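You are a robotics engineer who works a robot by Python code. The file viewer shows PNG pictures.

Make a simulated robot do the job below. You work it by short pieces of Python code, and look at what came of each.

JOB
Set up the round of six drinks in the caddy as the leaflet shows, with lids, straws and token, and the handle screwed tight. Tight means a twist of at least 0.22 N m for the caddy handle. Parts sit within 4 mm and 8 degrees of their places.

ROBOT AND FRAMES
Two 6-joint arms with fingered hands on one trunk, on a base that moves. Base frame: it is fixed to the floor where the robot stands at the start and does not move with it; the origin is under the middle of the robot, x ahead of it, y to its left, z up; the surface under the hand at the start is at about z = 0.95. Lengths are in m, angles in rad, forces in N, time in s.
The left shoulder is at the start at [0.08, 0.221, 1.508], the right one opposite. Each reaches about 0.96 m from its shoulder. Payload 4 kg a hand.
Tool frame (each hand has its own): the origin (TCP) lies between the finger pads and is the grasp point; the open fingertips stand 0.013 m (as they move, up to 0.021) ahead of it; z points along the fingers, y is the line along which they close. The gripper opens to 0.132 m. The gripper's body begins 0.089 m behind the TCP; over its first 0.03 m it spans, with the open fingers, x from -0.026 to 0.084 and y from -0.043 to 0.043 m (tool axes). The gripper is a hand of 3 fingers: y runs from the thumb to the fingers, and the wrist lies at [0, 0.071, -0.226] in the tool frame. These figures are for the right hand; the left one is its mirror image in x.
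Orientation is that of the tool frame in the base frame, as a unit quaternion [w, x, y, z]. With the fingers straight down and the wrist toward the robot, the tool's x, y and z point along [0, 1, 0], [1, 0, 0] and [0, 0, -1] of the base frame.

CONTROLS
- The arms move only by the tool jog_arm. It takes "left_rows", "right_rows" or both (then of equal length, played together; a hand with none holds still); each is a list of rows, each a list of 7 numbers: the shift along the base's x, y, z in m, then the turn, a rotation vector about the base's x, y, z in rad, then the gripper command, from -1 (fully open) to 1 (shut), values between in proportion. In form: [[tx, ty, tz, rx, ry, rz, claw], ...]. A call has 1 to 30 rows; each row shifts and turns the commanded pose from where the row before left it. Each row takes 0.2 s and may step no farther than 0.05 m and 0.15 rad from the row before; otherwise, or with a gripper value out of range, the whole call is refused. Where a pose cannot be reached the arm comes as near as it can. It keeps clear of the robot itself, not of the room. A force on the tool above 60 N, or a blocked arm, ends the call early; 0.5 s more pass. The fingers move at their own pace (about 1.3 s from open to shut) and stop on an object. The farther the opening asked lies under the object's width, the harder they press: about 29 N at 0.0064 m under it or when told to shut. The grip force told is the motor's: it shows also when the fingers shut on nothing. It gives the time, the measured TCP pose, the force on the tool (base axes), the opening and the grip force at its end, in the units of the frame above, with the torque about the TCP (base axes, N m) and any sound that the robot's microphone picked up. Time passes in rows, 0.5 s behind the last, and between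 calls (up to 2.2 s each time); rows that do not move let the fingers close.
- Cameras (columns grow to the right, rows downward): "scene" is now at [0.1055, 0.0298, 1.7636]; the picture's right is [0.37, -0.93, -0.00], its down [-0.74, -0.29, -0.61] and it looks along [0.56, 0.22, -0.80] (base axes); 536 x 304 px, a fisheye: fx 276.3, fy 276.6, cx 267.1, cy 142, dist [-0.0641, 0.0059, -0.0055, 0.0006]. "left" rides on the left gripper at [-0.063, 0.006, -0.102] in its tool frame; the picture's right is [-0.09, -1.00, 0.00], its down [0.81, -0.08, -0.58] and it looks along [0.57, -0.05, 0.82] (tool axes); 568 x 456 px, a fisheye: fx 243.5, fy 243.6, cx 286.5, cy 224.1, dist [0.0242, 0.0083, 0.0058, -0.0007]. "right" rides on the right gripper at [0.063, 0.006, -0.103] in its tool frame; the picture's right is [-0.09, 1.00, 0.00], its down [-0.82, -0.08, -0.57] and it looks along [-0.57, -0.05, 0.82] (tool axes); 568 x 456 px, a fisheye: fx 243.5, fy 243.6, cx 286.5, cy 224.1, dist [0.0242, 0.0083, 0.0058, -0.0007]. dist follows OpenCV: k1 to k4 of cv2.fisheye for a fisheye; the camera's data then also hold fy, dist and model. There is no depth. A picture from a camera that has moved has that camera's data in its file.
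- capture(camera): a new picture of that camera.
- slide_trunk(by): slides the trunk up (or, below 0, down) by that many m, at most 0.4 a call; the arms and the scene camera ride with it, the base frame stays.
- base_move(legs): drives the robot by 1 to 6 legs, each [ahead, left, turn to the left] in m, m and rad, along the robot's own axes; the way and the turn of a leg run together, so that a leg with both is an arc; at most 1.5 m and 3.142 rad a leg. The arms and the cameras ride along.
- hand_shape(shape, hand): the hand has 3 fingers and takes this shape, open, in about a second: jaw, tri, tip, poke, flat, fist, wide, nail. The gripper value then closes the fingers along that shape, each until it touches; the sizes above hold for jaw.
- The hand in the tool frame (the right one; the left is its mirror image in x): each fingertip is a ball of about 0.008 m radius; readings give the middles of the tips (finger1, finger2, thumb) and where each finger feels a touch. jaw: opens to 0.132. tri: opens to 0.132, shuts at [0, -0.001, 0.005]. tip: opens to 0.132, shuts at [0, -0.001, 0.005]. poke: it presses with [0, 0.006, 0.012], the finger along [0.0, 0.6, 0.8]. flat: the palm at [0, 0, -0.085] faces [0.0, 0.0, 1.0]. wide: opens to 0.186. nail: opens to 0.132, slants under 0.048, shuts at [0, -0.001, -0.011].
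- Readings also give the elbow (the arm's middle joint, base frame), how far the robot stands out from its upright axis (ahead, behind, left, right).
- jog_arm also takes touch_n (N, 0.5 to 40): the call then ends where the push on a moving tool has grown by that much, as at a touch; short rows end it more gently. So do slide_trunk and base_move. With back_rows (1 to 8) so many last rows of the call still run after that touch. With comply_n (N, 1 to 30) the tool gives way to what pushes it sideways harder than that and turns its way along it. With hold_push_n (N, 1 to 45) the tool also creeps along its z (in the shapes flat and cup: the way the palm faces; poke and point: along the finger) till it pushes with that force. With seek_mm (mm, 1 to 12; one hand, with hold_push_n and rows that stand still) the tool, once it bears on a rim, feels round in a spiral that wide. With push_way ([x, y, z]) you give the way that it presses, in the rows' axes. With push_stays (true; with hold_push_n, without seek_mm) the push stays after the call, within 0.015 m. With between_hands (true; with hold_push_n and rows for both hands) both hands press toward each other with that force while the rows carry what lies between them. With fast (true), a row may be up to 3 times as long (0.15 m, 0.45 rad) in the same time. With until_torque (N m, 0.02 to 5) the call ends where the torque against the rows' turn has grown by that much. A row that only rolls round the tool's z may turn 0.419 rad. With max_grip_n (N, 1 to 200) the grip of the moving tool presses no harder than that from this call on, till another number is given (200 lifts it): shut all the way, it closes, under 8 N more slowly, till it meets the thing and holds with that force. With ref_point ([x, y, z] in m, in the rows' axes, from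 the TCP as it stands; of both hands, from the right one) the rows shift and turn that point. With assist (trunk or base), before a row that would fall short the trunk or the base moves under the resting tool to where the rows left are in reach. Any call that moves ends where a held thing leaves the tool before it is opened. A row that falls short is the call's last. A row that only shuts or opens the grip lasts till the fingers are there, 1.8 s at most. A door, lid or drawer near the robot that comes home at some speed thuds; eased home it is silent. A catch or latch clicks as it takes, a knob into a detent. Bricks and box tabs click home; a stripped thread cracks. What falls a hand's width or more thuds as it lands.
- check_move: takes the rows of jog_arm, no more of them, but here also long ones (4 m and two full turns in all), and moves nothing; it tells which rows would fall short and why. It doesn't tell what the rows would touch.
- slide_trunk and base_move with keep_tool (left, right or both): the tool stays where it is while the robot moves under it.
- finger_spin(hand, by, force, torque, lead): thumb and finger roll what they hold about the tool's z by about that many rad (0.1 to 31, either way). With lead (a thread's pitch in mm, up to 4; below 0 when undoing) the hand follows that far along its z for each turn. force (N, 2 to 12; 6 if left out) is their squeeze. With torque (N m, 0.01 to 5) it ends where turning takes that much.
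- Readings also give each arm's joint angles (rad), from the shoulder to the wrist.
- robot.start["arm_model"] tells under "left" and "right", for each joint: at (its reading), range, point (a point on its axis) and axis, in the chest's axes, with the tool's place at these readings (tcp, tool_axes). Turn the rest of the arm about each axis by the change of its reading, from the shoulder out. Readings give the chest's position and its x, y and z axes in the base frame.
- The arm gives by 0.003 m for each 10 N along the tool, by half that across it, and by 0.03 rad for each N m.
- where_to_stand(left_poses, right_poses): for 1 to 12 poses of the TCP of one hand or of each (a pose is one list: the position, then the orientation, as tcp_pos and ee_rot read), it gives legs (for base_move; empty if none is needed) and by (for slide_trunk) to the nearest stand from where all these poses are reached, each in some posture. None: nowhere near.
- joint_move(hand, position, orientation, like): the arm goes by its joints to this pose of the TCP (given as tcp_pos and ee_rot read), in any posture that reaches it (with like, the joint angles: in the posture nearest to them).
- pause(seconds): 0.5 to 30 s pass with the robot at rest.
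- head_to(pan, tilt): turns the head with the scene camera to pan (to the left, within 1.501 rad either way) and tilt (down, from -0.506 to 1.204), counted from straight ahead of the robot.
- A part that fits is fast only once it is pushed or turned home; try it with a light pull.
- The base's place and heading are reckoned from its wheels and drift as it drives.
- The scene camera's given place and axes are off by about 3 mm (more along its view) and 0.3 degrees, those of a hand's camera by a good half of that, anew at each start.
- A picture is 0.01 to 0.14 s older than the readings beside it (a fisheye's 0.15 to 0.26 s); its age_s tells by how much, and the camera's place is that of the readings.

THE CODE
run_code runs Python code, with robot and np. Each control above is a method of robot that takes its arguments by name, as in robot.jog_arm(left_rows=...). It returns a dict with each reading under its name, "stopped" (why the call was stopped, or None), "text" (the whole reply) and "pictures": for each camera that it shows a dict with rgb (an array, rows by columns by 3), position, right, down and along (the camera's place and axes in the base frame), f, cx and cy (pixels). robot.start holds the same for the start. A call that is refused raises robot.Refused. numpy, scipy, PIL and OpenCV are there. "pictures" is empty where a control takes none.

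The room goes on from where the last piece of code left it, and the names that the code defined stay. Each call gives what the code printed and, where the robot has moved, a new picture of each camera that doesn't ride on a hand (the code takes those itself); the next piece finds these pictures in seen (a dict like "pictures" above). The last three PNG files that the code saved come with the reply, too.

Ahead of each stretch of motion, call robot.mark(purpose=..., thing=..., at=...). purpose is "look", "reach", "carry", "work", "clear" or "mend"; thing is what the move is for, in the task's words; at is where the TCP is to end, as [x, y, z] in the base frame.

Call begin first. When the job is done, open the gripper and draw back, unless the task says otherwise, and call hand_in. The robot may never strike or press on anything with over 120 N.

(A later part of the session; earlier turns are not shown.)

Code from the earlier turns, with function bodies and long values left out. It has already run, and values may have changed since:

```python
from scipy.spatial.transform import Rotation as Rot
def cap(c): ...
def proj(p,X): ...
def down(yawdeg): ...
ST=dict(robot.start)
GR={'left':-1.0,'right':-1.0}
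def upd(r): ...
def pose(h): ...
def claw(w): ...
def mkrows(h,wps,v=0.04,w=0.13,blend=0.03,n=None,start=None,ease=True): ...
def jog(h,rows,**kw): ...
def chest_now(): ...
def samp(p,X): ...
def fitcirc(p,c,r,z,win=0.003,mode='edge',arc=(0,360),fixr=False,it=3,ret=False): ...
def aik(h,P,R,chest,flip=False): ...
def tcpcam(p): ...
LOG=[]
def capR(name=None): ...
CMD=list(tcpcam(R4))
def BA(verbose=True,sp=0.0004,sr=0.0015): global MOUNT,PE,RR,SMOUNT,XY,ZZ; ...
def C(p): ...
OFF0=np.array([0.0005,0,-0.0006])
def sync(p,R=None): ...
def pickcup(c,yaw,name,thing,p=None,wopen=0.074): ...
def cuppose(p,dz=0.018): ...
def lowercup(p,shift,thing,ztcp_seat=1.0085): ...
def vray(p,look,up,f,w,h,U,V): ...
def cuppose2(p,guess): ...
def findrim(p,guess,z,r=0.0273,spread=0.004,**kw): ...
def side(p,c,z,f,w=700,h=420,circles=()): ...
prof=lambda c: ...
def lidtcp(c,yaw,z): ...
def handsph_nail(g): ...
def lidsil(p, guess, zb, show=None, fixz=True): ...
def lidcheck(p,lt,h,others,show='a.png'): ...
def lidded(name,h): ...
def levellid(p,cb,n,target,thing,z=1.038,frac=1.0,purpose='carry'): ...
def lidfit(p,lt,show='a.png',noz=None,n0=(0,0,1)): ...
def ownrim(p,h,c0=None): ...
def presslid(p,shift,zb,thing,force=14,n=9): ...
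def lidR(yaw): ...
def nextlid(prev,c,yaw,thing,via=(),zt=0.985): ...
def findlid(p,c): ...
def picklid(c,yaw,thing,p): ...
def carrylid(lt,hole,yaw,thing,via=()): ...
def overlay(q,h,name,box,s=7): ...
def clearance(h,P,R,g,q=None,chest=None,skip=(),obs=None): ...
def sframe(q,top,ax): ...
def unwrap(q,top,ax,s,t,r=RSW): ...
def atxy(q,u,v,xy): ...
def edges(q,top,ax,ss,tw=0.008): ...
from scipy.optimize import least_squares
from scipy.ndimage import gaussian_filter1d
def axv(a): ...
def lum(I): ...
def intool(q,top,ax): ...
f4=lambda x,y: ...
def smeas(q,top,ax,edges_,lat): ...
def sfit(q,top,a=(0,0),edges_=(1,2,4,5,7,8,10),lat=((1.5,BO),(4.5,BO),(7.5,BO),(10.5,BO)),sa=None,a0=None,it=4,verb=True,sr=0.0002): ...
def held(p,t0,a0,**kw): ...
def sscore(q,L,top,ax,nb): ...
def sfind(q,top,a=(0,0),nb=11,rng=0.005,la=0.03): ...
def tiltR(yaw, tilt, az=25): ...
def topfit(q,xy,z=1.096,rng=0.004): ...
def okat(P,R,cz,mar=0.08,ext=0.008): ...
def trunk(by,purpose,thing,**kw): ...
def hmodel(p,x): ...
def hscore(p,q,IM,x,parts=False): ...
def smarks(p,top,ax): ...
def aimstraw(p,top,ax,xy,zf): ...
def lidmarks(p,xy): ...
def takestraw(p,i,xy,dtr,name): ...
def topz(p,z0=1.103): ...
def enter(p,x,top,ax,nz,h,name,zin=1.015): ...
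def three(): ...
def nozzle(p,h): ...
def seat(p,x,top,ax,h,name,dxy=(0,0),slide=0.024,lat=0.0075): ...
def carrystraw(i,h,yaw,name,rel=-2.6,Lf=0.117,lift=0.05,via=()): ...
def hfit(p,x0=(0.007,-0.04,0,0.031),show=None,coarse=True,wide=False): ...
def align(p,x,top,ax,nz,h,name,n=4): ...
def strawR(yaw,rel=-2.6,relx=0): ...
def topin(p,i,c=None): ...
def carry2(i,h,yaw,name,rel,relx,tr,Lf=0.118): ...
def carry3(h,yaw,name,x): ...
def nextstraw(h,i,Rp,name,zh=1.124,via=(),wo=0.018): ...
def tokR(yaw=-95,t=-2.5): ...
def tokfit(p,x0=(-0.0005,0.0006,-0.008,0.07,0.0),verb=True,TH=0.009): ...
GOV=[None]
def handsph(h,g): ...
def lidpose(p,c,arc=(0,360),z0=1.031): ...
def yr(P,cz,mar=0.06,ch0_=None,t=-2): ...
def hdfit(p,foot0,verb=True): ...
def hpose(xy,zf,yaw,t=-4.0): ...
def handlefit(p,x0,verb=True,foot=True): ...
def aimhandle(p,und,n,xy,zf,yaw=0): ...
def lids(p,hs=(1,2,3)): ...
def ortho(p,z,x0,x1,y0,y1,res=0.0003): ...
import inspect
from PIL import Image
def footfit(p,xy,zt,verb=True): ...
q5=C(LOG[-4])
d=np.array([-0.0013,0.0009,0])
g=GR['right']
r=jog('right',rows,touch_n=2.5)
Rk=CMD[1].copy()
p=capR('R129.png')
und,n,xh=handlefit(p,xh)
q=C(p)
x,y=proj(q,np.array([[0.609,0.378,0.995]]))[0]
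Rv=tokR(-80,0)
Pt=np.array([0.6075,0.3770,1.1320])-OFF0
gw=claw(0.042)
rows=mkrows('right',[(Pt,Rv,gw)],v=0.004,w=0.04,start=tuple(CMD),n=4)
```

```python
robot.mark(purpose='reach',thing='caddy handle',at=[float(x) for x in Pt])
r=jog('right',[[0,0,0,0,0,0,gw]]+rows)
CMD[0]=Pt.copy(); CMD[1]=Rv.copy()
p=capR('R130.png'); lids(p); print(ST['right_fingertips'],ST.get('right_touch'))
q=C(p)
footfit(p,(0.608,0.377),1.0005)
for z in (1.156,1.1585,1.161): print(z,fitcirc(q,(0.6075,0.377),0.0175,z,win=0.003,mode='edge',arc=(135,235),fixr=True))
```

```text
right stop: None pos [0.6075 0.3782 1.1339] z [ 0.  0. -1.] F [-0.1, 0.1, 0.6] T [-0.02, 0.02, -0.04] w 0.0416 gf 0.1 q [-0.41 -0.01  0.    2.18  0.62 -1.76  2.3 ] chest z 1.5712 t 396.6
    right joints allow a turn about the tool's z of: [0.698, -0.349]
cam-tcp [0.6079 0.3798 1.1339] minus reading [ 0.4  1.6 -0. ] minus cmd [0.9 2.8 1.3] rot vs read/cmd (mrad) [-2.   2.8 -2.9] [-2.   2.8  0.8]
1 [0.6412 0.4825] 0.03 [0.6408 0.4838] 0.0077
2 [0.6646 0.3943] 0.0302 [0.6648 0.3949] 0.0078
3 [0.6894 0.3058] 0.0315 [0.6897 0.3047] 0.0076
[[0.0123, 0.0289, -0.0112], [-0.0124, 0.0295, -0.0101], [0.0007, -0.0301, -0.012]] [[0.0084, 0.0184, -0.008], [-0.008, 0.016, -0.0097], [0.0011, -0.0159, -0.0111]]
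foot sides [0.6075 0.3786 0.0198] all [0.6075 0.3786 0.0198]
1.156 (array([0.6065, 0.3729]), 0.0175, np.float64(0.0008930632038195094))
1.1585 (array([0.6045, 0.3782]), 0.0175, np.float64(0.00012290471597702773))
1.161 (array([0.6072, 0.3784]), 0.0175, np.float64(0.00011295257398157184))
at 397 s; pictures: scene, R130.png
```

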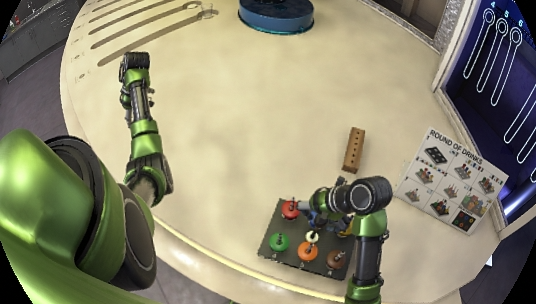

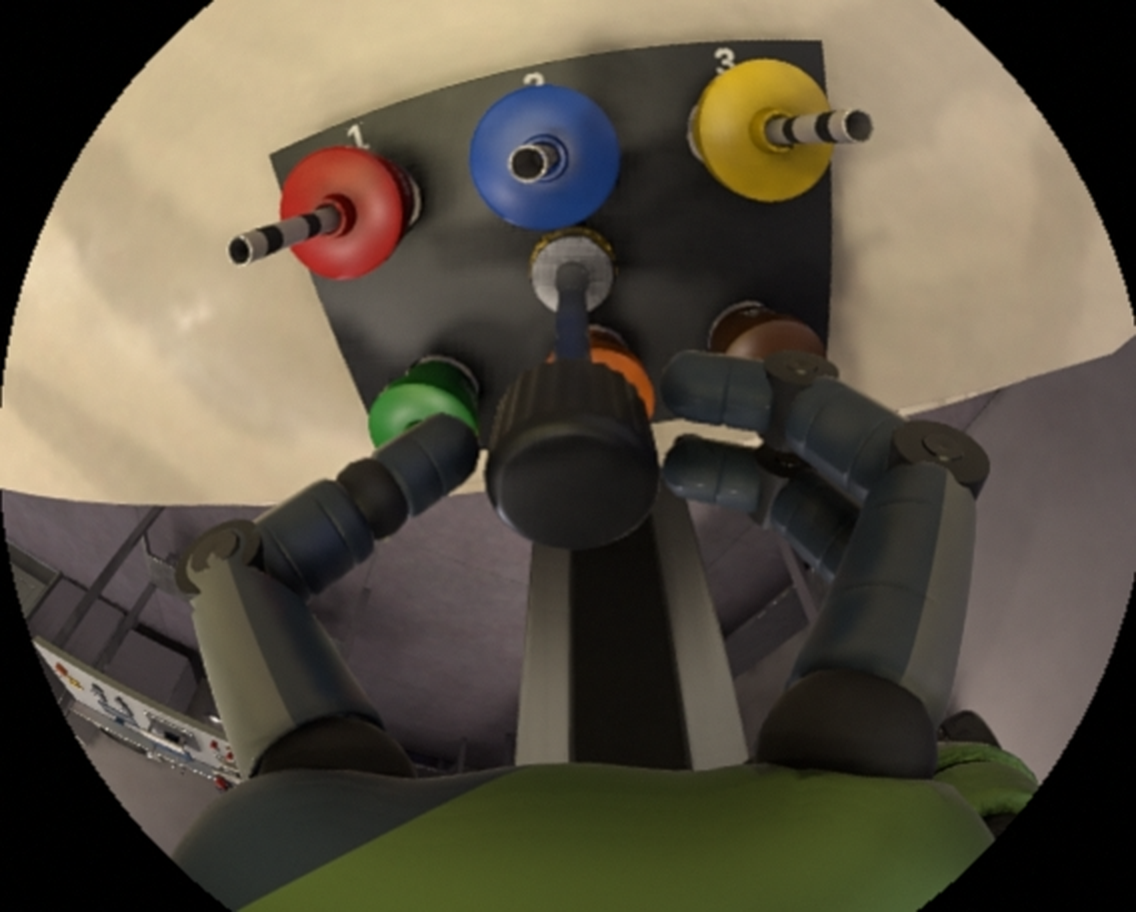

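```python
robot.mark(purpose='work',thing='caddy handle',at=[float(x) for x in Pt])
r=upd(robot.finger_spin(hand='right',by=6.3,force=8,torque=0.15,lead=1.5))
print(r['stopped']); print('\n'.join(l for l in r['text'].split('\n') if not l.startswith('left')))
p=capR('R131.png'); lids(p); q=C(p)
fs,fa=footfit(p,(0.6075,0.378),0.999)
for z in (1.152,1.155,1.158,1.161): print(z,fitcirc(q,(0.6075,0.378),0.0175,z,win=0.003,mode='edge',arc=(135,235),fixr=True))
```

```text
the arm has no room for the strokes
clock: 399.4
right_tcp_pos: [0.6074, 0.3785, 1.1336]
right_ee_rot: [0.001, 0.996, 0.089, 0.0]
right_force: [-0.5, 2.1, 0.2]
right_mean force: [-0.4, 1.03, -0.02]
right_torque: [0.0, 0.02, 0.05]
right_width: 0.0287
right_grasp_force: 8.2
right_shape: nail
right_fingertips: [[0.0122, 0.0204, -0.011], [-0.0115, 0.0217, -0.0109], [0.0, -0.0242, -0.0115]]
right_touch: [[0.0082, 0.0166, -0.0109], [-0.0086, 0.0179, -0.011], [0.0006, -0.0174, -0.0121]]
right_joint angles: [-0.41, -0.007, 0.0, 2.182, 0.618, -1.763, 2.302]
right_elbow: [0.3765, 0.1211, 1.1963]
trunk travel left (down, up): [-0.825, 0.015]
robot x, y, heading: [0.2197, 0.2983, 0.251]
stands out: [0.617, 0.29, 0.708, 0.312]
chest position: [0.2211, 0.2984, 1.5712]
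chest axes: [[0.9696, 0.2446, -0.0023], [-0.2447, 0.9696, -0.0017], [0.0018, 0.0022, 1.0]]
head pan, tilt: [0.377, 0.916]
fingers rolled: 0.0
strokes: 0
stopped: the arm has no room for the strokes
cam-tcp [0.6079 0.3801 1.1335] minus reading [ 0.5  1.6 -0.1] minus cmd [0.9 3.1 0.9] rot vs read/cmd (mrad) [-1.3  2.7 -2.7] [-3.3  2.5  1. ]
1 [0.6406 0.4822] 0.03 [0.6402 0.4835] 0.0076
2 [0.6638 0.3945] 0.0302 [0.6641 0.3949] 0.0078
3 [0.6886 0.306 ] 0.0314 [0.6889 0.3053] 0.0073
foot sides [0.6063 0.3788 0.02  ] all [0.6063 0.3788 0.02  ]
1.152 (array([0.6068, 0.3801]), 0.0175, np.float64(0.0008589198332609842))
1.155 (array([0.6068, 0.3716]), 0.0175, np.float64(0.0006580054749912335))
1.158 (array([0.6035, 0.3783]), 0.0175, np.float64(0.0001670323655259421))
1.161 (array([0.6069, 0.3786]), 0.0175, np.float64(0.00012287454751073838))
at 399 s; pictures: scene, R131.png
```

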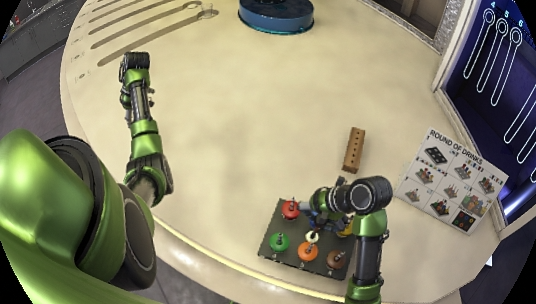

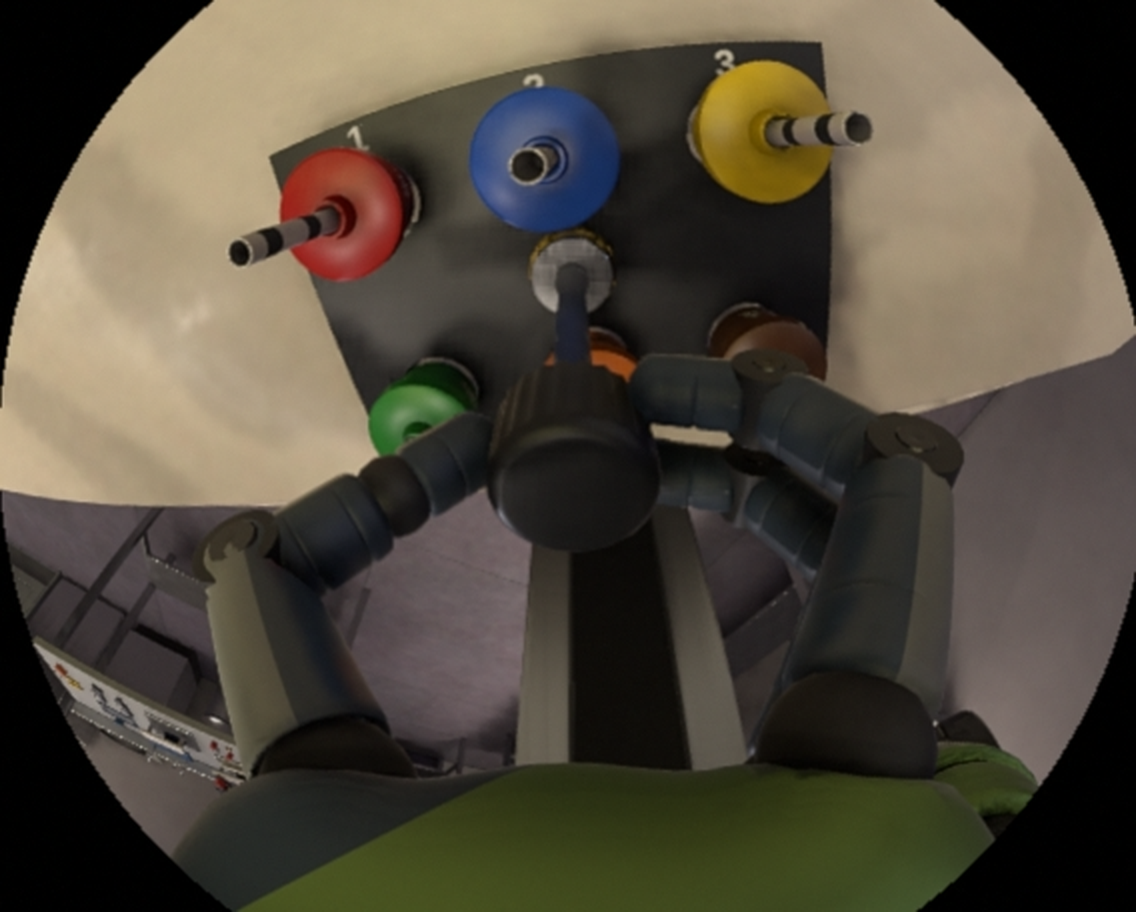

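```python
print(robot.start['arm_model']['right']['range'])
P=np.array([0.6075,0.3785,1.1335]); ch=chest_now()
for y in range(-135,-50,5):
    s=aik('right',P,tokR(y,0),ch); print(y,None if s is None else (s[0].round(2),round(s[1],3)))
for cz in (1.587,1.55,1.5,1.45,1.4,1.3): print(cz,yr(P,cz,t=0))
h=ch[3]
for back in (0,0.05,0.1,0.15,0.2):
  for left in (-0.1,0,0.1,0.2,0.3):
    c=(ch[0]-back*np.cos(h)-left*np.sin(h),ch[1]-back*np.sin(h)+left*np.cos(h),ch[2],h)
    print(back,left,[ (cz,yr(P,cz,ch0_=c,t=0)) for cz in (1.587,1.5,1.4,1.2)])
```

```text
[[-1.8675, 1.8675], [-1.15192, 2.16421], [0.0, 0.0], [0.03491, 2.56563], [-2.86234, 2.86234], [-2.00713, 2.00713], [-3.00197, 3.00197]]
-135 (array([-0.58, -0.09,  0.  ,  2.26, -0.03, -1.48, -3.11]), np.float64(-0.105))
-130 (array([-0.56, -0.08,  0.  ,  2.26,  0.04, -1.48,  3.09]), np.float64(-0.086))
-125 (array([-0.54, -0.08,  0.  ,  2.26,  0.11, -1.49,  3.  ]), np.float64(0.002))
-120 (array([-0.52, -0.08,  0.  ,  2.26,  0.18, -1.5 ,  2.91]), np.float64(0.088))
-115 (array([-0.5 , -0.07,  0.  ,  2.25,  0.24, -1.52,  2.83]), np.float64(0.173))
-110 (array([-0.48, -0.07,  0.  ,  2.24,  0.31, -1.54,  2.75]), np.float64(0.256))
-105 (array([-0.47, -0.06,  0.  ,  2.23,  0.37, -1.57,  2.66]), np.float64(0.331))
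-100 (array([-0.45, -0.05,  0.  ,  2.22,  0.43, -1.6 ,  2.59]), np.float64(0.341))
-95 (array([-0.44, -0.04,  0.  ,  2.21,  0.48, -1.64,  2.51]), np.float64(0.353))
-90 (array([-0.43, -0.03,  0.  ,  2.2 ,  0.53, -1.68,  2.44]), np.float64(0.329))
-85 (array([-0.42, -0.01,  0.  ,  2.19,  0.58, -1.72,  2.37]), np.float64(0.288))
-80 (array([-0.41, -0.  ,  0.  ,  2.17,  0.62, -1.76,  2.3 ]), np.float64(0.245))
-75 (array([-0.4 ,  0.01,  0.  ,  2.15,  0.66, -1.81,  2.24]), np.float64(0.2))
-70 (array([-0.39,  0.03,  0.  ,  2.14,  0.7 , -1.85,  2.17]), np.float64(0.153))
-65 (array([-0.39,  0.04,  0.  ,  2.12,  0.73, -1.9 ,  2.11]), np.float64(0.106))
-60 (array([-0.39,  0.06,  0.  ,  2.1 ,  0.76, -1.95,  2.05]), np.float64(0.058))
-55 (array([-0.39,  0.07,  0.  ,  2.08,  0.78, -2.  ,  1.99]), np.float64(0.009))
1.587 [[-205, -145], [-120, -60]]
1.55 [[-200, -150], [-120, -70]]
1.5 [[-185, -150], [-115, -80]]
1.45 [[-160, -155], [-115, -110]]
1.4 []
1.3 []
0 -0.1 [(1.587, [[-200, -135], [-110, -45]]), (1.5, [[-180, -140], [-105, -65]]), (1.4, []), (1.2, [])]
0 0 [(1.587, [[-205, -145], [-120, -60]]), (1.5, [[-185, -150], [-115, -80]]), (1.4, []), (1.2, [])]
0 0.1 [(1.587, [[-220, -160], [-135, -75]]), (1.5, [[-195, -165], [-130, -100]]), (1.4, []), (1.2, [])]
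0 0.2 [(1.587, [[-235, -180], [-150, -95]]), (1.5, [[-210, -200], [-130, -120]]), (1.4, []), (1.2, [])]
0 0.3 [(1.587, [[-255, -195], [-170, -110]]), (1.5, [[-230, -200], [-165, -135]]), (1.4, []), (1.2, [])]
0.05 -0.1 [(1.587, [[-210, -140], [-115, -45]]), (1.5, [[-190, -140], [-110, -65]]), (1.4, [[-150, -145], [-105, -105]]), (1.2, [])]
0.05 0 [(1.587, [[-215, -150], [-125, -60]]), (1.5, [[-195, -155], [-120, -80]]), (1.4, []), (1.2, [])]
0.05 0.1 [(1.587, [[-225, -165], [-135, -75]]), (1.5, [[-200, -165], [-135, -100]]), (1.4, []), (1.2, [])]
0.05 0.2 [(1.587, [[-240, -180], [-150, -90]]), (1.5, [[-215, -180], [-150, -115]]), (1.4, []), (1.2, [])]
0.05 0.3 [(1.587, [[-255, -195], [-165, -105]]), (1.5, [[-230, -195], [-165, -130]]), (1.4, []), (1.2, [])]
0.1 -0.1 [(1.587, [[-215, -145], [-115, -45]]), (1.5, [[-200, -145], [-115, -60]]), (1.4, [[-170, -150], [-110, -90]]), (1.2, [])]
0.1 0 [(1.587, [[-220, -155], [-125, -60]]), (1.5, [[-200, -155], [-125, -80]]), (1.4, []), (1.2, [])]
0.1 0.1 [(1.587, [[-230, -165], [-140, -75]]), (1.5, [[-210, -170], [-135, -95]]), (1.4, []), (1.2, [])]
0.1 0.2 [(1.587, [[-240, -180], [-150, -90]]), (1.5, [[-220, -180], [-150, -110]]), (1.4, []), (1.2, [])]
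0.1 0.3 [(1.587, [[-255, -190], [-165, -100]]), (1.5, [[-235, -195], [-160, -120]]), (1.4, []), (1.2, [])]
0.15 -0.1 [(1.587, [[-225, -145], [-120, -40]]), (1.5, [[-210, -150], [-120, -55]]), (1.4, [[-185, -150], [-115, -80]]), (1.2, [])]
0.15 0 [(1.587, [[-230, -155], [-130, -55]]), (1.5, [[-210, -160], [-125, -75]]), (1.4, [[-180, -160], [-125, -105]]), (1.2, [])]
0.15 0.1 [(1.587, [[-235, -165], [-140, -70]]), (1.5, [[-215, -170], [-135, -90]]), (1.4, [[-175, -175], [-135, -130]]), (1.2, [])]
0.15 0.2 [(1.587, [[-245, -180], [-150, -85]]), (1.5, [[-225, -180], [-150, -105]]), (1.4, []), (1.2, [])]
0.15 0.3 [(1.587, [[-260, -190], [-165, -95]]), (1.5, [[-240, -195], [-160, -115]]), (1.4, [[-200, -200], [-155, -155]]), (1.2, [])]
0.2 -0.1 [(1.587, [[-240, -150], [-120, -30]]), (1.5, [[-220, -150], [-120, -50]]), (1.4, [[-200, -150], [-120, -70]]), (1.2, [])]
0.2 0 [(1.587, [[-235, -155], [-130, -50]]), (1.5, [[-220, -160], [-130, -70]]), (1.4, [[-200, -165], [-125, -90]]), (1.2, [])]
0.2 0.1 [(1.587, [[-245, -170], [-140, -65]]), (1.5, [[-225, -170], [-140, -85]]), (1.4, [[-200, -175], [-135, -110]]), (1.2, [])]
0.2 0.2 [(1.587, [[-250, -180], [-150, -80]]), (1.5, [[-235, -180], [-150, -95]]), (1.4, [[-205, -185], [-145, -125]]), (1.2, [])]
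0.2 0.3 [(1.587, [[-265, -190], [-165, -90]]), (1.5, [[-245, -190], [-160, -105]]), (1.4, [[-220, -195], [-155, -130]]), (1.2, [])]
at 399 s; pictures: none, as the robot has not moved
```

```python
def hR(y,tx,ty): return down(y)@Rot.from_rotvec(np.radians([tx,ty,0])).as_matrix()
for cz in (ch[2],):
  c=list(ch); c[2]=cz
  for tx in (-12,-8,-4,0,4,8):
    o=[]
    for ty in (-12,-8,-4,0,4,8,12):
        ys=[y for y in range(-140,0,2) if (lambda s: s is not None and s[1]>0.07 and s[0][6]>0)(aik('right',P,hR(y,tx,ty),c))]
        o.append((ty,min(ys),max(ys)) if ys else None)
    print(tx,o)
```

```text
-12 [(-12, -116, -88), (-8, -116, -84), (-4, -118, -78), (0, -118, -72), (4, -118, -64), (8, -120, -56), (12, -120, -48)]
-8 [(-12, -116, -82), (-8, -118, -78), (-4, -118, -74), (0, -118, -68), (4, -120, -62), (8, -120, -54), (12, -120, -48)]
-4 [(-12, -118, -78), (-8, -118, -74), (-4, -118, -70), (0, -120, -64), (4, -120, -60), (8, -120, -54), (12, -120, -48)]
0 [(-12, -120, -74), (-8, -120, -70), (-4, -120, -66), (0, -120, -62), (4, -120, -58), (8, -120, -52), (12, -120, -48)]
4 [(-12, -122, -72), (-8, -122, -68), (-4, -122, -64), (0, -120, -60), (4, -120, -56), (8, -120, -52), (12, -120, -48)]
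8 [(-12, -122, -70), (-8, -122, -66), (-4, -122, -62), (0, -122, -60), (4, -122, -56), (8, -120, -52), (12, -120, -48)]
at 399 s; pictures: none, as the robot has not moved
```

```python
YAW=[-80.]; TURN=[0.]; GO=claw(0.042)
def turn_to(y1,tq=0.12,n=None,dz=-0.0005,gripn=12):
    a=np.radians(y1-YAW[0]); n=n or max(3,int(np.ceil(abs(a)/0.22)))
    wt=np.ones(n); wt[0]=0.7; wt[-1]=0.7; wt/=wt.sum()
    rows=[[0,0,float(dz*w),0,0,float(a*w),1.0] for w in wt]
    R0=pose('right')[1]
    r=upd(robot.jog_arm(right_rows=rows,until_torque=tq,max_grip_n=gripn)); GR['right']=1.0
    d=np.degrees(Rot.from_matrix(pose('right')[1]@R0.T).as_rotvec()[2]); TURN[0]+=-d
    if r['stopped']: YAW[0]+=d
    else: YAW[0]=y1
    print('turned %.0f total %.0f'%(-d,TURN[0]),'stop:',r['stopped'],'F',ST['right_force'],'T',ST['right_torque'],'w',ST['right_width'],'pos',ST['right_tcp_pos'],'t',ST['clock'],'heard' if 'heard' in r else '',r.get('heard',''))
    return r
def back_to(y1,dz=0.0002,dxy=(0,0),gripn=12):
    a=np.radians(y1-YAW[0]); wt=np.array([0.2,0.3,0.3,0.2])
    rows=[[0,0,0,0,0,0,GO]]+[[float(dxy[0]*w),float(dxy[1]*w),float(dz*w),0,0,float(a*w),GO] for w in wt]
    r=upd(robot.jog_arm(right_rows=rows)); GR['right']=GO; YAW[0]=y1
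    if r['stopped']: print('STOP',r['stopped'])
    return r
def shut(gripn=12):
    r=upd(robot.jog_arm(right_rows=[[0,0,0,0,0,0,1.0]],max_grip_n=gripn)); GR['right']=1.0
    print('  shut w',ST['right_width'],'F',ST['right_force'],'T',ST['right_torque'],'tips',ST['right_fingertips']); return r
robot.mark(purpose='work',thing='caddy handle',at=[0.6075,0.3785,1.133])
r=turn_to(-120)
p=capR('R132.png'); lids(p); q=C(p); fs,fa=footfit(p,(0.6075,0.378),0.999)
print(ST['right_joint angles'],ST['right_fingertips'],ST['right_touch'])
```

```text
turned 40 total 40 stop: None F [-1.8, 0.1, -0.3] T [-0.02, 0.01, 0.05] w 0.0281 pos [0.6087, 0.3797, 1.1325] t 400.8  
cam-tcp [0.6095 0.3791 1.1309] minus reading [ 0.8 -0.6 -1.6] minus cmd [ 2.5  2.1 -1.7] rot vs read/cmd (mrad) [-2.5  0.3 -1.9] [  -0.1   -4.5 -695.9]
1 [0.6417 0.4792] 0.0293 [0.6416 0.4803] 0.0072
2 [0.665 0.393] 0.0295 [0.6651 0.3934] 0.0078
3 [0.6889 0.3045] 0.0306 [0.6892 0.3042] 0.0075
foot sides [0.608  0.378  0.0198] all [0.6081 0.378  0.0199]
[-0.529, -0.087, 0.0, 2.265, 0.173, -1.494, 2.913] [[0.0122, 0.0204, -0.011], [-0.0115, 0.0217, -0.0109], [-0.0002, -0.023, -0.0125]] [[0.0076, 0.0172, -0.0112], [-0.0089, 0.0167, -0.0111], [-0.0004, -0.016, -0.0114]]
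at 401 s; pictures: scene, R132.png
```

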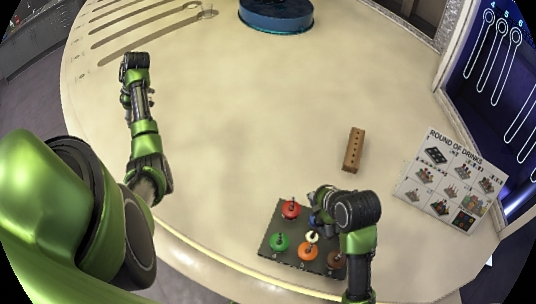

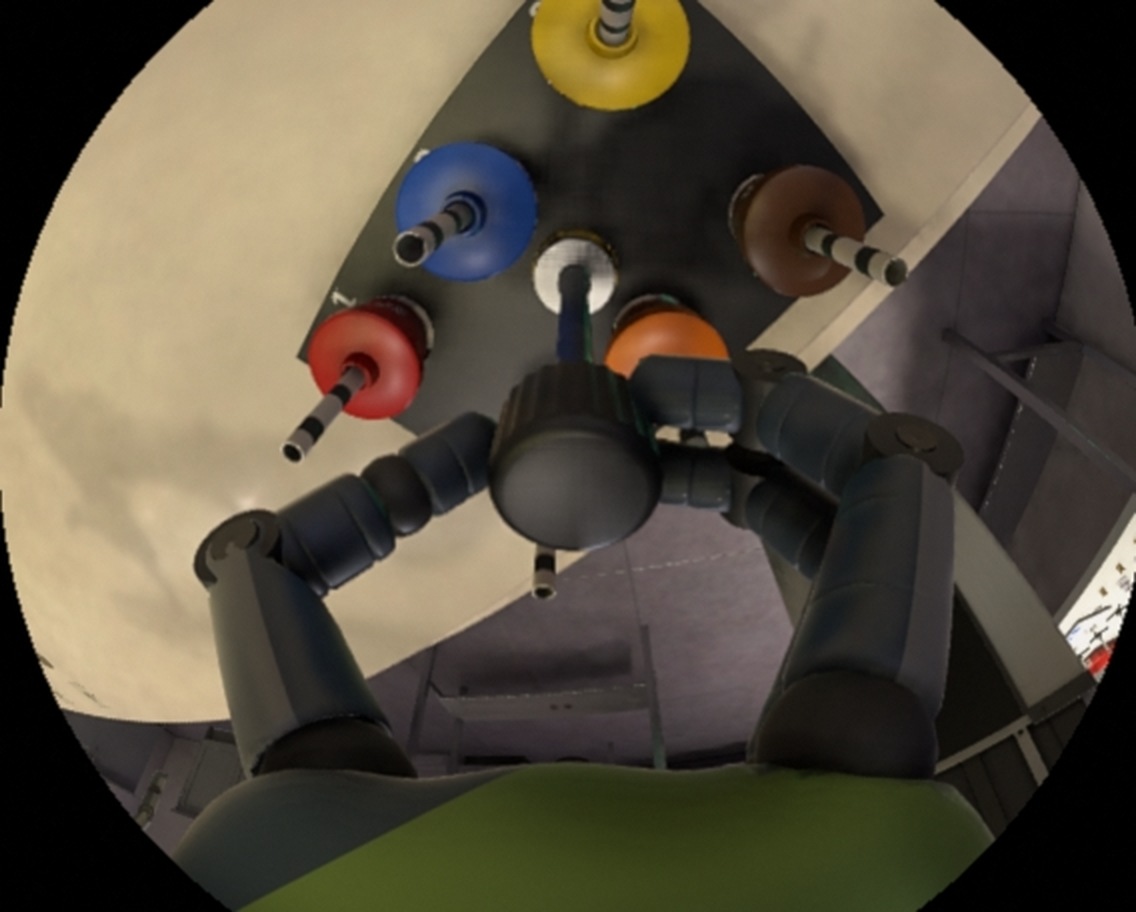

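```python
def knobz(p,verb=True):
    P,R=tcpcam(p); q=C(p)
    und,n,x=handlefit(p,[0,0.001,0.016,0,0],verb=False)
    top=und-0.161*n
    if verb: print('  rim %.1f mm above tips, y %.1f; top'%(x[2]*1e3,x[1]*1e3),top.round(4),'n',n.round(3))
    return top
knobz(LOG[-2]); knobz(LOG[-1])
for k in range(3):
    r=back_to(-61)
    if r['stopped']: break
    shut()
    r=turn_to(-120)
    p=capR('R133.png'); knobz(p)
    if r['stopped']: break
lids(p)
```

```text
rim 17.7 mm above tips, y 1.6; top [0.6082 0.3785 1.1622] n [-0.003  0.002 -1.   ]
  rim 17.4 mm above tips, y 1.7; top [0.6086 0.3777 1.1593] n [ 0.003 -0.002 -1.   ]
  shut w 0.0286 F [-0.5, 2.2, -0.5] T [-0.02, -0.02, 0.01] tips [[0.0119, 0.0211, -0.0111], [-0.012, 0.0221, -0.0113], [-0.0008, -0.0229, -0.0132]]
turned 59 total 99 stop: None F [1.9, -0.4, -0.5] T [-0.04, 0.04, 0.05] w 0.0281 pos [0.609, 0.3804, 1.133] t 406.4  
cam-tcp [0.6105 0.3784 1.1317] minus reading [ 1.5 -2.  -1.3] minus cmd [ 3.5  1.4 -0.9] rot vs read/cmd (mrad) [ 0.7 -0.5 -1.6] [   1.    -2.3 -693.7]
  rim 18.2 mm above tips, y 1.6; top [0.6098 0.3769 1.1609] n [-0.003 -0.    -1.   ]
  shut w 0.03 F [1.6, -0.2, 0.6] T [0.01, 0.04, 0.01] tips [[0.0117, 0.0202, -0.0111], [-0.0126, 0.0205, -0.0115], [0.0009, -0.0246, -0.0135]]
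turned 59 total 158 stop: None F [3.3, -3.7, -0.6] T [0.03, 0.08, 0.03] w 0.0282 pos [0.6083, 0.3776, 1.1325] t 411.5  
cam-tcp [0.6097 0.3787 1.1324] minus reading [ 1.4  1.1 -0.1] minus cmd [ 2.7  1.7 -0.2] rot vs read/cmd (mrad) [ 1.9  0.3 -3.1] [  -0.6    4.8 -697.7]
  rim 21.3 mm above tips, y 0.8; top [0.6128 0.376  1.1646] n [-0.023  0.012 -1.   ]
  shut w 0.0286 F [0.4, 1.0, -0.3] T [-0.01, 0.0, -0.02] tips [[0.0122, 0.021, -0.0107], [-0.0119, 0.0216, -0.011], [-0.0007, -0.0236, -0.0125]]
turned 59 total 217 stop: None F [1.3, -2.0, 0.5] T [0.05, 0.01, 0.03] w 0.028 pos [0.6086, 0.3786, 1.1312] t 417.4  
cam-tcp [0.6084 0.3791 1.1314] minus reading [-0.2  0.5  0.2] minus cmd [ 1.4  2.1 -1.2] rot vs read/cmd (mrad) [ 0.8  3.5 -0.6] [  -0.6    5.7 -699. ]
  rim 21.2 mm above tips, y 1.2; top [0.6115 0.3759 1.1636] n [-0.021  0.012 -1.   ]
1 [0.6415 0.4803] 0.0293 [0.6411 0.4811] 0.007
2 [0.664  0.3933] 0.0297 [0.6641 0.3936] 0.0077
3 [0.6869 0.3042] 0.0307 [0.6873 0.304 ] 0.0075
at 417 s; pictures: scene, R133.png
```

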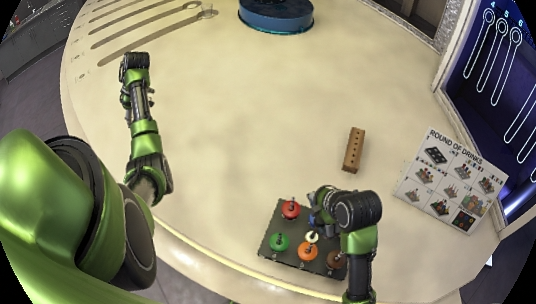

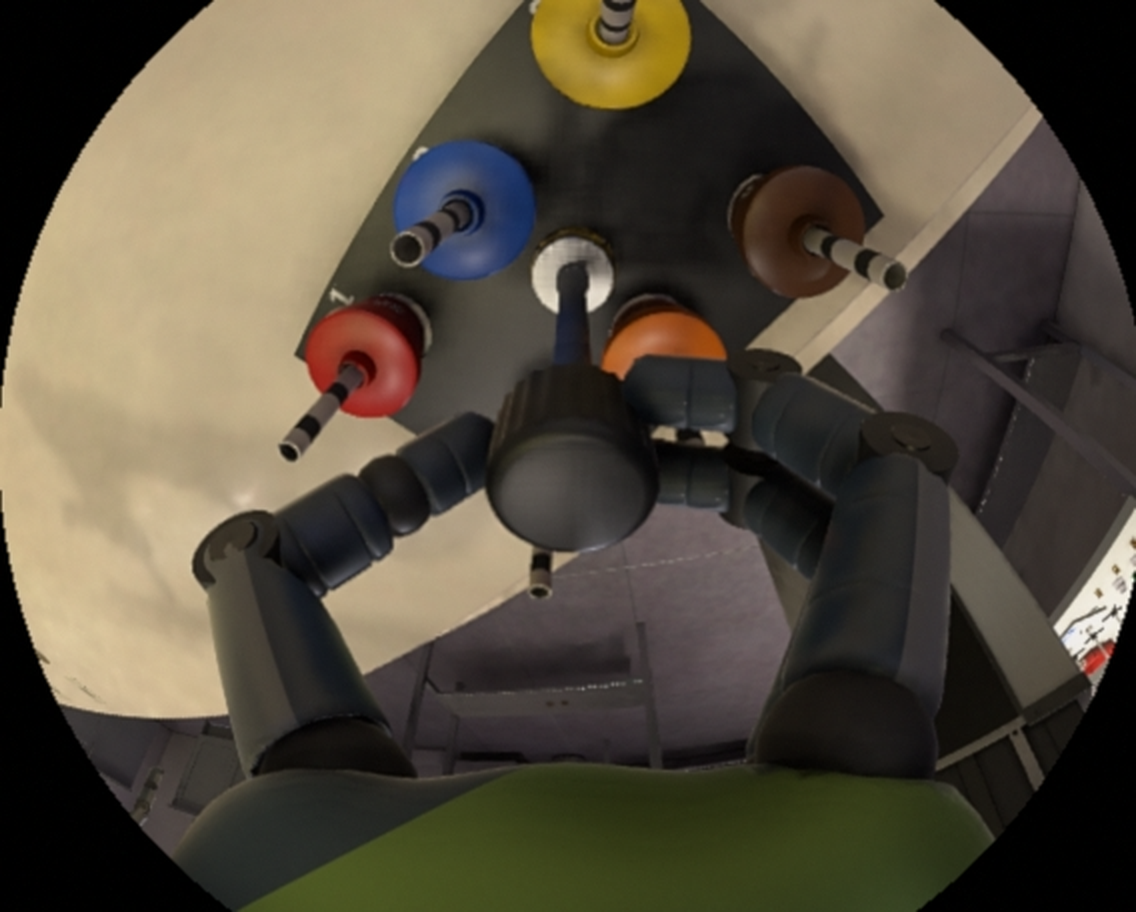

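```python
r=back_to(-61,dz=0.0,dxy=(0,-0.0004))
p=capR('R134.png'); o=lids(p)
def hmeas(p,verb=True):
    q=C(p); P,R=tcpcam(p); az=np.degrees(np.arctan2(R[1,0],R[0,0]))
    # height offset of the picture's frame, from the spacing of lids 1 and 3 and straw tops
    out=[]
    a=fitcirc(q,XY['H1'],0.0303,1.031,win=0.004,mode='chroma',it=4)[0]; b=fitcirc(q,XY['H3'],0.0303,1.031,win=0.004,mode='chroma',it=4)[0]
    hcam=q['position'][2]-1.031; sc=np.linalg.norm(a-b)
    E=np.vstack([fitcirc(q,(0.6075,0.378),0.0197,1.0,win=0.0025,mode='down',arc=(az+u,az+v),fixr=True,it=1,ret=True)[3] for u,v in((45,140),(-140,-45))])
    s=least_squares(lambda x: np.linalg.norm(E-x[:2],axis=1)-x[2],[0.6075,0.378,0.0197],loss='cauchy',f_scale=0.0003).x
    zs=np.arange(1.150,1.168,0.0001); aa=np.radians(np.arange(az+150,az+211,3))
    X=np.stack([s[0]+0.0175*np.cos(aa)[:,None]+0*zs,s[1]+0.0175*np.sin(aa)[:,None]+0*zs,zs+0*aa[:,None]],-1); I=samp(q,X)
    g=np.linalg.norm(gaussian_filter1d(np.log(I.clip(0,255)+15),4,axis=1,order=1),axis=-1); zz=zs[g[:,5:-5].argmax(1)+5]
    print('lid spacing %.4f'%sc,'foot',s.round(4),'rim z %.4f'%np.median(zz),'spread',np.percentile(zz,[20,80]).round(4),'tcp z %.4f'%P[2],'rim-tcp %.4f'%(np.median(zz)-P[2]))
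for i in range(-7,0): hmeas(LOG[i])
```

```text
cam-tcp [0.6083 0.3795 1.1311] minus reading [ 0.7 -0.7 -0.8] minus cmd [ 1.3  2.5 -1.5] rot vs read/cmd (mrad) [-0.6 -2.1  0.4] [  7.2  -3.3 337.2]
1 [0.6407 0.4824] 0.031 [0.6407 0.4821] 0.0083
2 [0.6635 0.3987] 0.03 [0.6636 0.3989] 0.0078
3 [0.6878 0.3063] 0.0321 [0.6877 0.3057] 0.0073
lid spacing 0.1831 foot [0.6073 0.3787 0.0199] rim z 1.1612 spread [1.1609 1.1614] tcp z 1.1339 rim-tcp 0.0273
lid spacing 0.1826 foot [0.6065 0.3789 0.0199] rim z 1.1608 spread [1.1604 1.161 ] tcp z 1.1335 rim-tcp 0.0273
lid spacing 0.1810 foot [0.6083 0.3779 0.0197] rim z 1.1590 spread [1.1577 1.1593] tcp z 1.1309 rim-tcp 0.0281
lid spacing 0.1821 foot [0.6084 0.3777 0.0199] rim z 1.1596 spread [1.1583 1.16  ] tcp z 1.1317 rim-tcp 0.0279
lid spacing 0.1825 foot [0.6077 0.379  0.0198] rim z 1.1599 spread [1.1587 1.1601] tcp z 1.1324 rim-tcp 0.0275
lid spacing 0.1819 foot [0.6069 0.3787 0.0197] rim z 1.1593 spread [1.158  1.1651] tcp z 1.1314 rim-tcp 0.0279
lid spacing 0.1823 foot [0.6081 0.3789 0.0196] rim z 1.1589 spread [1.1587 1.1596] tcp z 1.1311 rim-tcp 0.0278
at 420 s; pictures: scene, R134.png
```

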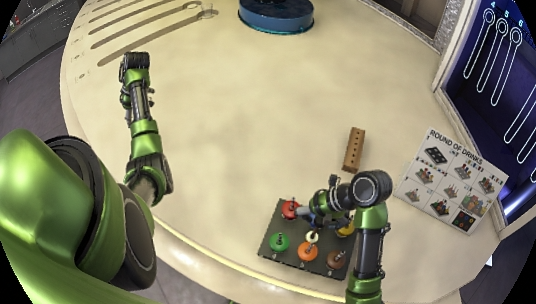

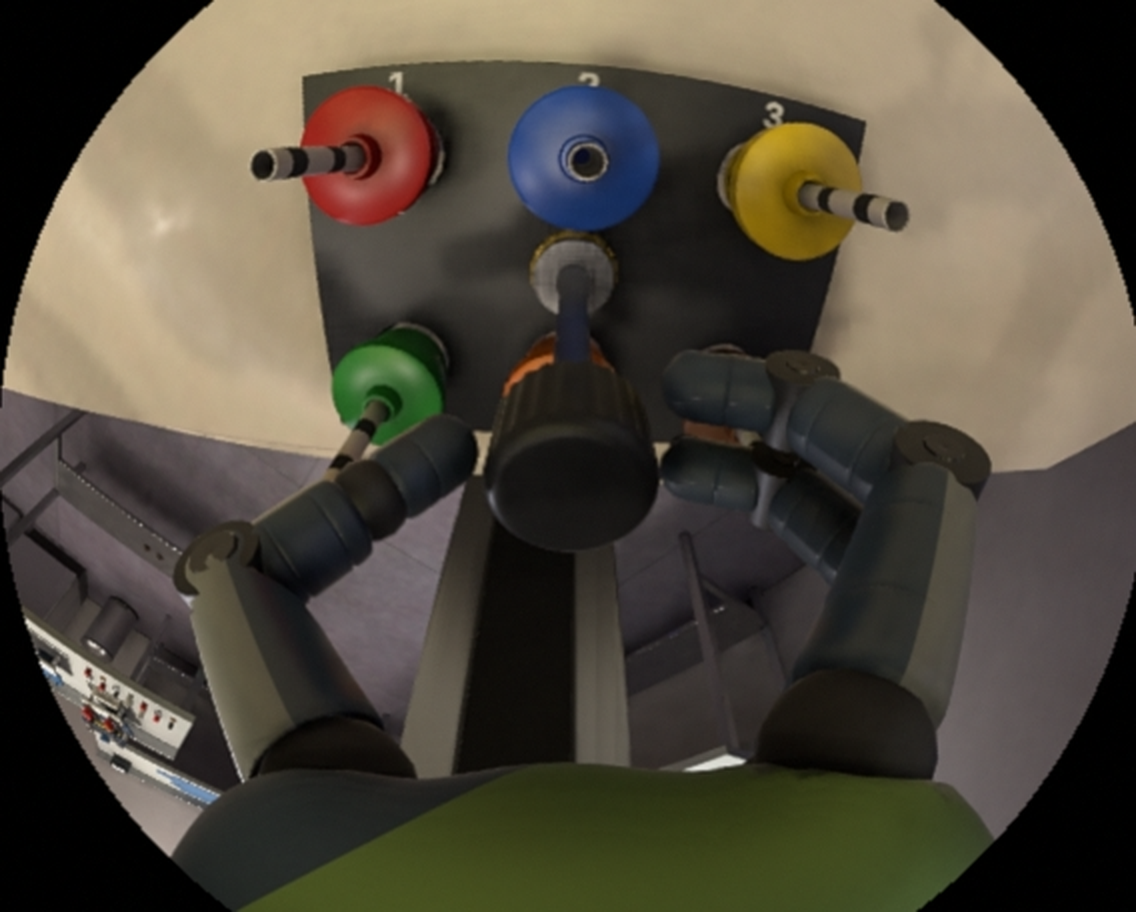

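```python
p=capR('R135.png'); o=lids(p,(1,2,3,4))
print({k:np.round(v,4) for k,v in XY.items() if k.startswith('H')})
for i in (-9,-8,-7,-6,-5,-4,-3,-2,-1):
    q=C(LOG[i]); L=[fitcirc(q,XY['H%d'%h],0.0303,1.031,win=0.005,mode='chroma',it=4)[0] for h in (1,2,3)]
    print(i,((L[1]-(L[0]+L[2])/2)*1e3).round(1))
A=ortho(LOG[-1],1.031,0.57,0.74,0.25,0.53); B=ortho(LOG[-8],1.031,0.57,0.74,0.25,0.53)
Image.fromarray((255*(np.vstack([A,B])/255)**0.7).astype('uint8')).save('o.png')
s=cap('scene'); cs=proj(s,np.array([[0.609,0.378,1.03]]))[0]
Image.fromarray(s['rgb']).crop((int(cs[0]-70),int(cs[1]-60),int(cs[0]+70),int(cs[1]+50))).resize((980,770),Image.BICUBIC).save('s135.png')
```

```text
cam-tcp [0.6083 0.3795 1.1311] minus reading [ 0.7 -0.7 -0.8] minus cmd [ 1.3  2.5 -1.5] rot vs read/cmd (mrad) [-0.6 -2.1  0.4] [  7.2  -3.3 337.2]
1 [0.6407 0.4825] 0.031 [0.6405 0.4821] 0.008
2 [0.6635 0.3986] 0.03 [0.6637 0.3989] 0.0078
3 [0.6941 0.3107] 0.0313 [0.6951 0.3114] 0.0078
4 [0.528  0.4475] 0.0267 [0.5271 0.4478] 0.0078
{'H2': array([0.6645, 0.3932]), 'H3': array([0.6892, 0.3042]), 'H6': array([0.5775, 0.2742]), 'H1': array([0.6402, 0.4822]), 'H4': array([0.5288, 0.4516]), 'H5': array([0.5524, 0.3626])}
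-9 [-0.7 -0. ]
-8 [-0.7  0.3]
-7 [-0.8  0.4]
-6 [-0.4  1.4]
-5 [-0.4  1.2]
-4 [-0.3  1.3]
-3 [-0.2  1.1]
-2 [2.3 4.4]
-1 [-0.4  0.6]
at 420 s; pictures: R135.png, o.png, s135.png
```

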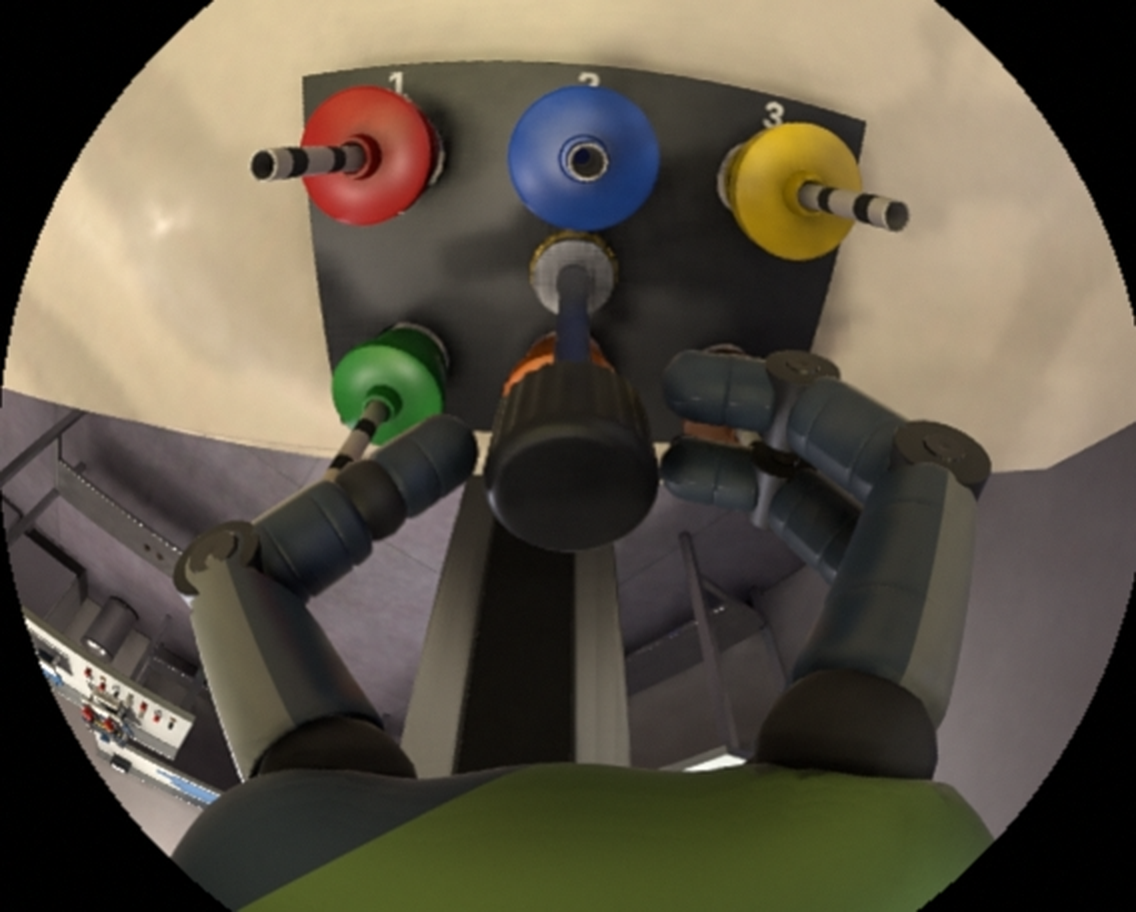

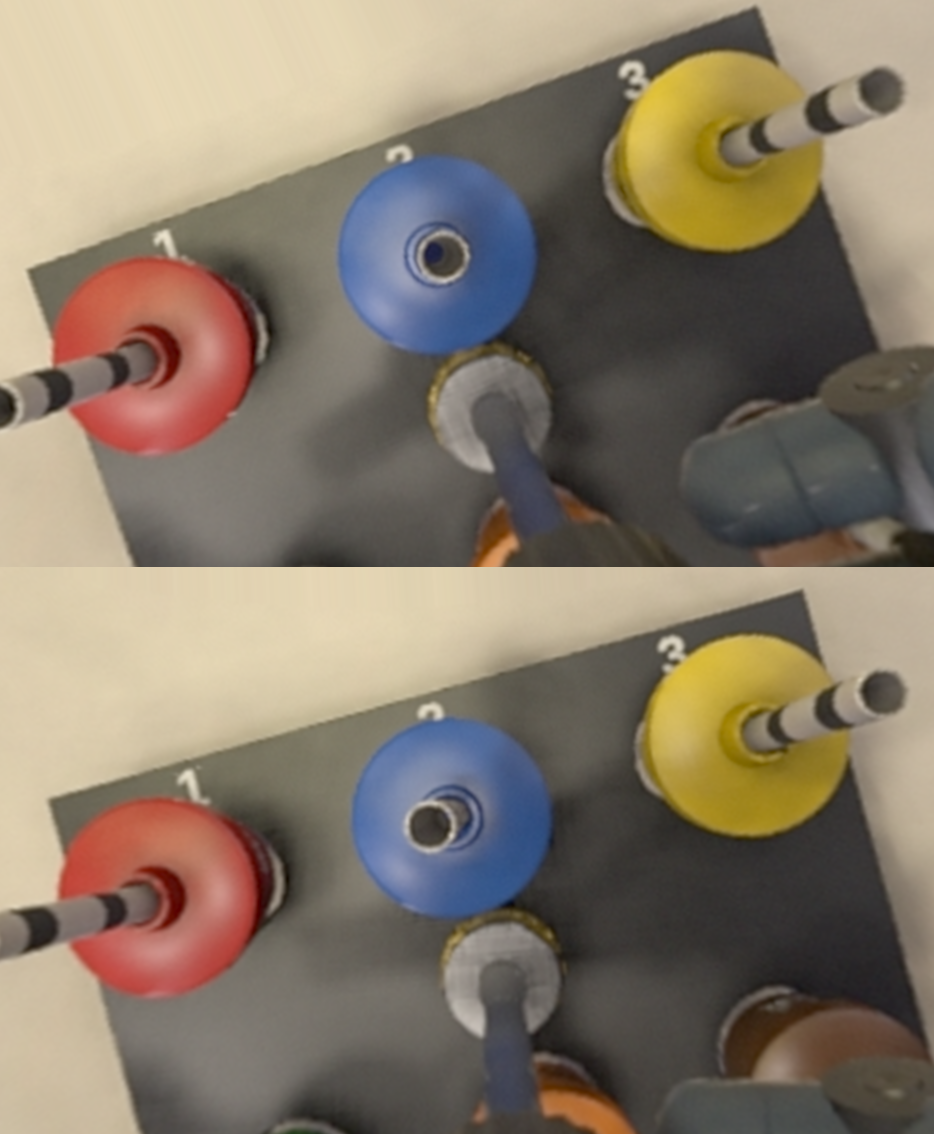

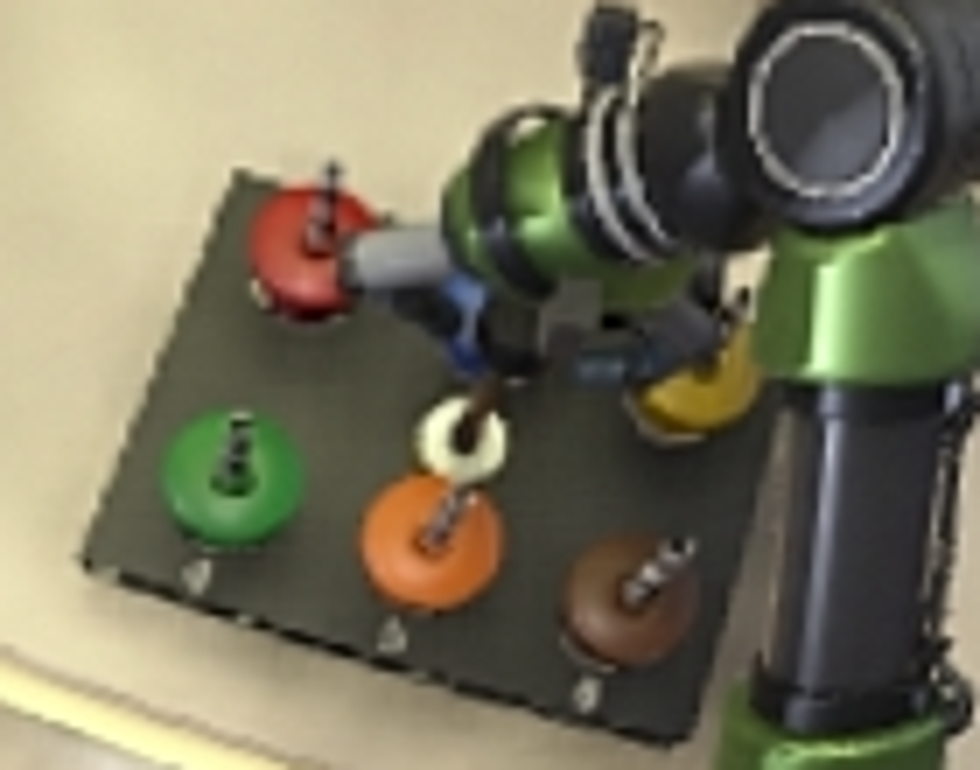

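```python
robot.mark(purpose='work',thing='caddy handle',at=[0.6075,0.3785,1.130])
for k in range(4):
    if k:
        r=back_to(-61,dz=0.0)
        if r['stopped']: break
    shut()
    r=turn_to(-120)
    p=capR('R136.png'); hmeas(p)
    if r['stopped']: break
```

```text
shut w 0.0285 F [-0.4, -0.7, 0.1] T [0.0, -0.02, 0.02] tips [[0.0121, 0.0208, -0.0107], [-0.0111, 0.0219, -0.0109], [-0.0001, -0.023, -0.0123]]
turned 59 total 276 stop: None F [-1.3, 0.8, 0.5] T [-0.06, -0.02, 0.03] w 0.028 pos [0.6095, 0.3793, 1.1315] t 422.4  
cam-tcp [0.6079 0.3782 1.1307] minus reading [-1.6 -1.1 -0.8] minus cmd [ 0.9  1.2 -1.9] rot vs read/cmd (mrad) [-1.   0.3  0.4] [   3.2   -1.8 -694.2]
lid spacing 0.1821 foot [0.607  0.3773 0.0197] rim z 1.1593 spread [1.1583 1.1596] tcp z 1.1307 rim-tcp 0.0286
  shut w 0.0294 F [-0.4, 0.1, -0.7] T [-0.03, 0.02, 0.0] tips [[0.0116, 0.021, -0.0112], [-0.0119, 0.0222, -0.0112], [0.0007, -0.023, -0.0126]]
turned 59 total 335 stop: None F [1.6, -0.1, 0.6] T [0.0, 0.03, 0.06] w 0.0289 pos [0.6082, 0.3788, 1.1315] t 427.6  
cam-tcp [0.6094 0.3764 1.1301] minus reading [ 1.2 -2.4 -1.4] minus cmd [ 2.4 -0.6 -2.5] rot vs read/cmd (mrad) [-1.4  0.6 -0.7] [   0.2    4.3 -695.3]
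lid spacing 0.1805 foot [0.6078 0.3758 0.0197] rim z 1.1581 spread [1.1569 1.1583] tcp z 1.1301 rim-tcp 0.0280
  shut w 0.0287 F [0.3, 0.9, 0.2] T [-0.06, -0.04, 0.02] tips [[0.0117, 0.0208, -0.0114], [-0.0117, 0.0227, -0.0111], [-0.0003, -0.0233, -0.0134]]
turned 59 total 394 stop: None F [0.1, 1.4, 2.1] T [0.0, 0.01, 0.03] w 0.0287 pos [0.6081, 0.3791, 1.1295] t 432.6  
cam-tcp [0.6088 0.3788 1.1306] minus reading [ 0.7 -0.3  1.1] minus cmd [ 1.8  1.8 -2. ] rot vs read/cmd (mrad) [-1.7  0.5 -0.7] [  -1.8   -0.1 -695.3]
lid spacing 0.1828 foot [0.6073 0.3777 0.0198] rim z 1.1597 spread [1.1585 1.1598] tcp z 1.1306 rim-tcp 0.0291
  shut w 0.03 F [0.9, -0.7, 0.2] T [0.0, 0.0, -0.01] tips [[0.0116, 0.0208, -0.0115], [-0.0123, 0.0196, -0.0117], [0.0004, -0.025, -0.0134]]
turned 59 total 454 stop: None F [0.1, -3.3, -0.7] T [0.03, 0.02, -0.01] w 0.0292 pos [0.6074, 0.3784, 1.1308] t 438.1  
cam-tcp [0.6078 0.3781 1.1302] minus reading [ 0.4 -0.3 -0.6] minus cmd [ 0.8  1.1 -2.4] rot vs read/cmd (mrad) [ 1.1  1.3 -2.3] [   0.8   -0.4 -700.8]
lid spacing 0.1829 foot [0.6072 0.3786 0.0198] rim z 1.1592 spread [1.1578 1.1595] tcp z 1.1302 rim-tcp 0.0290
at 438 s; pictures: scene, R136.png
```

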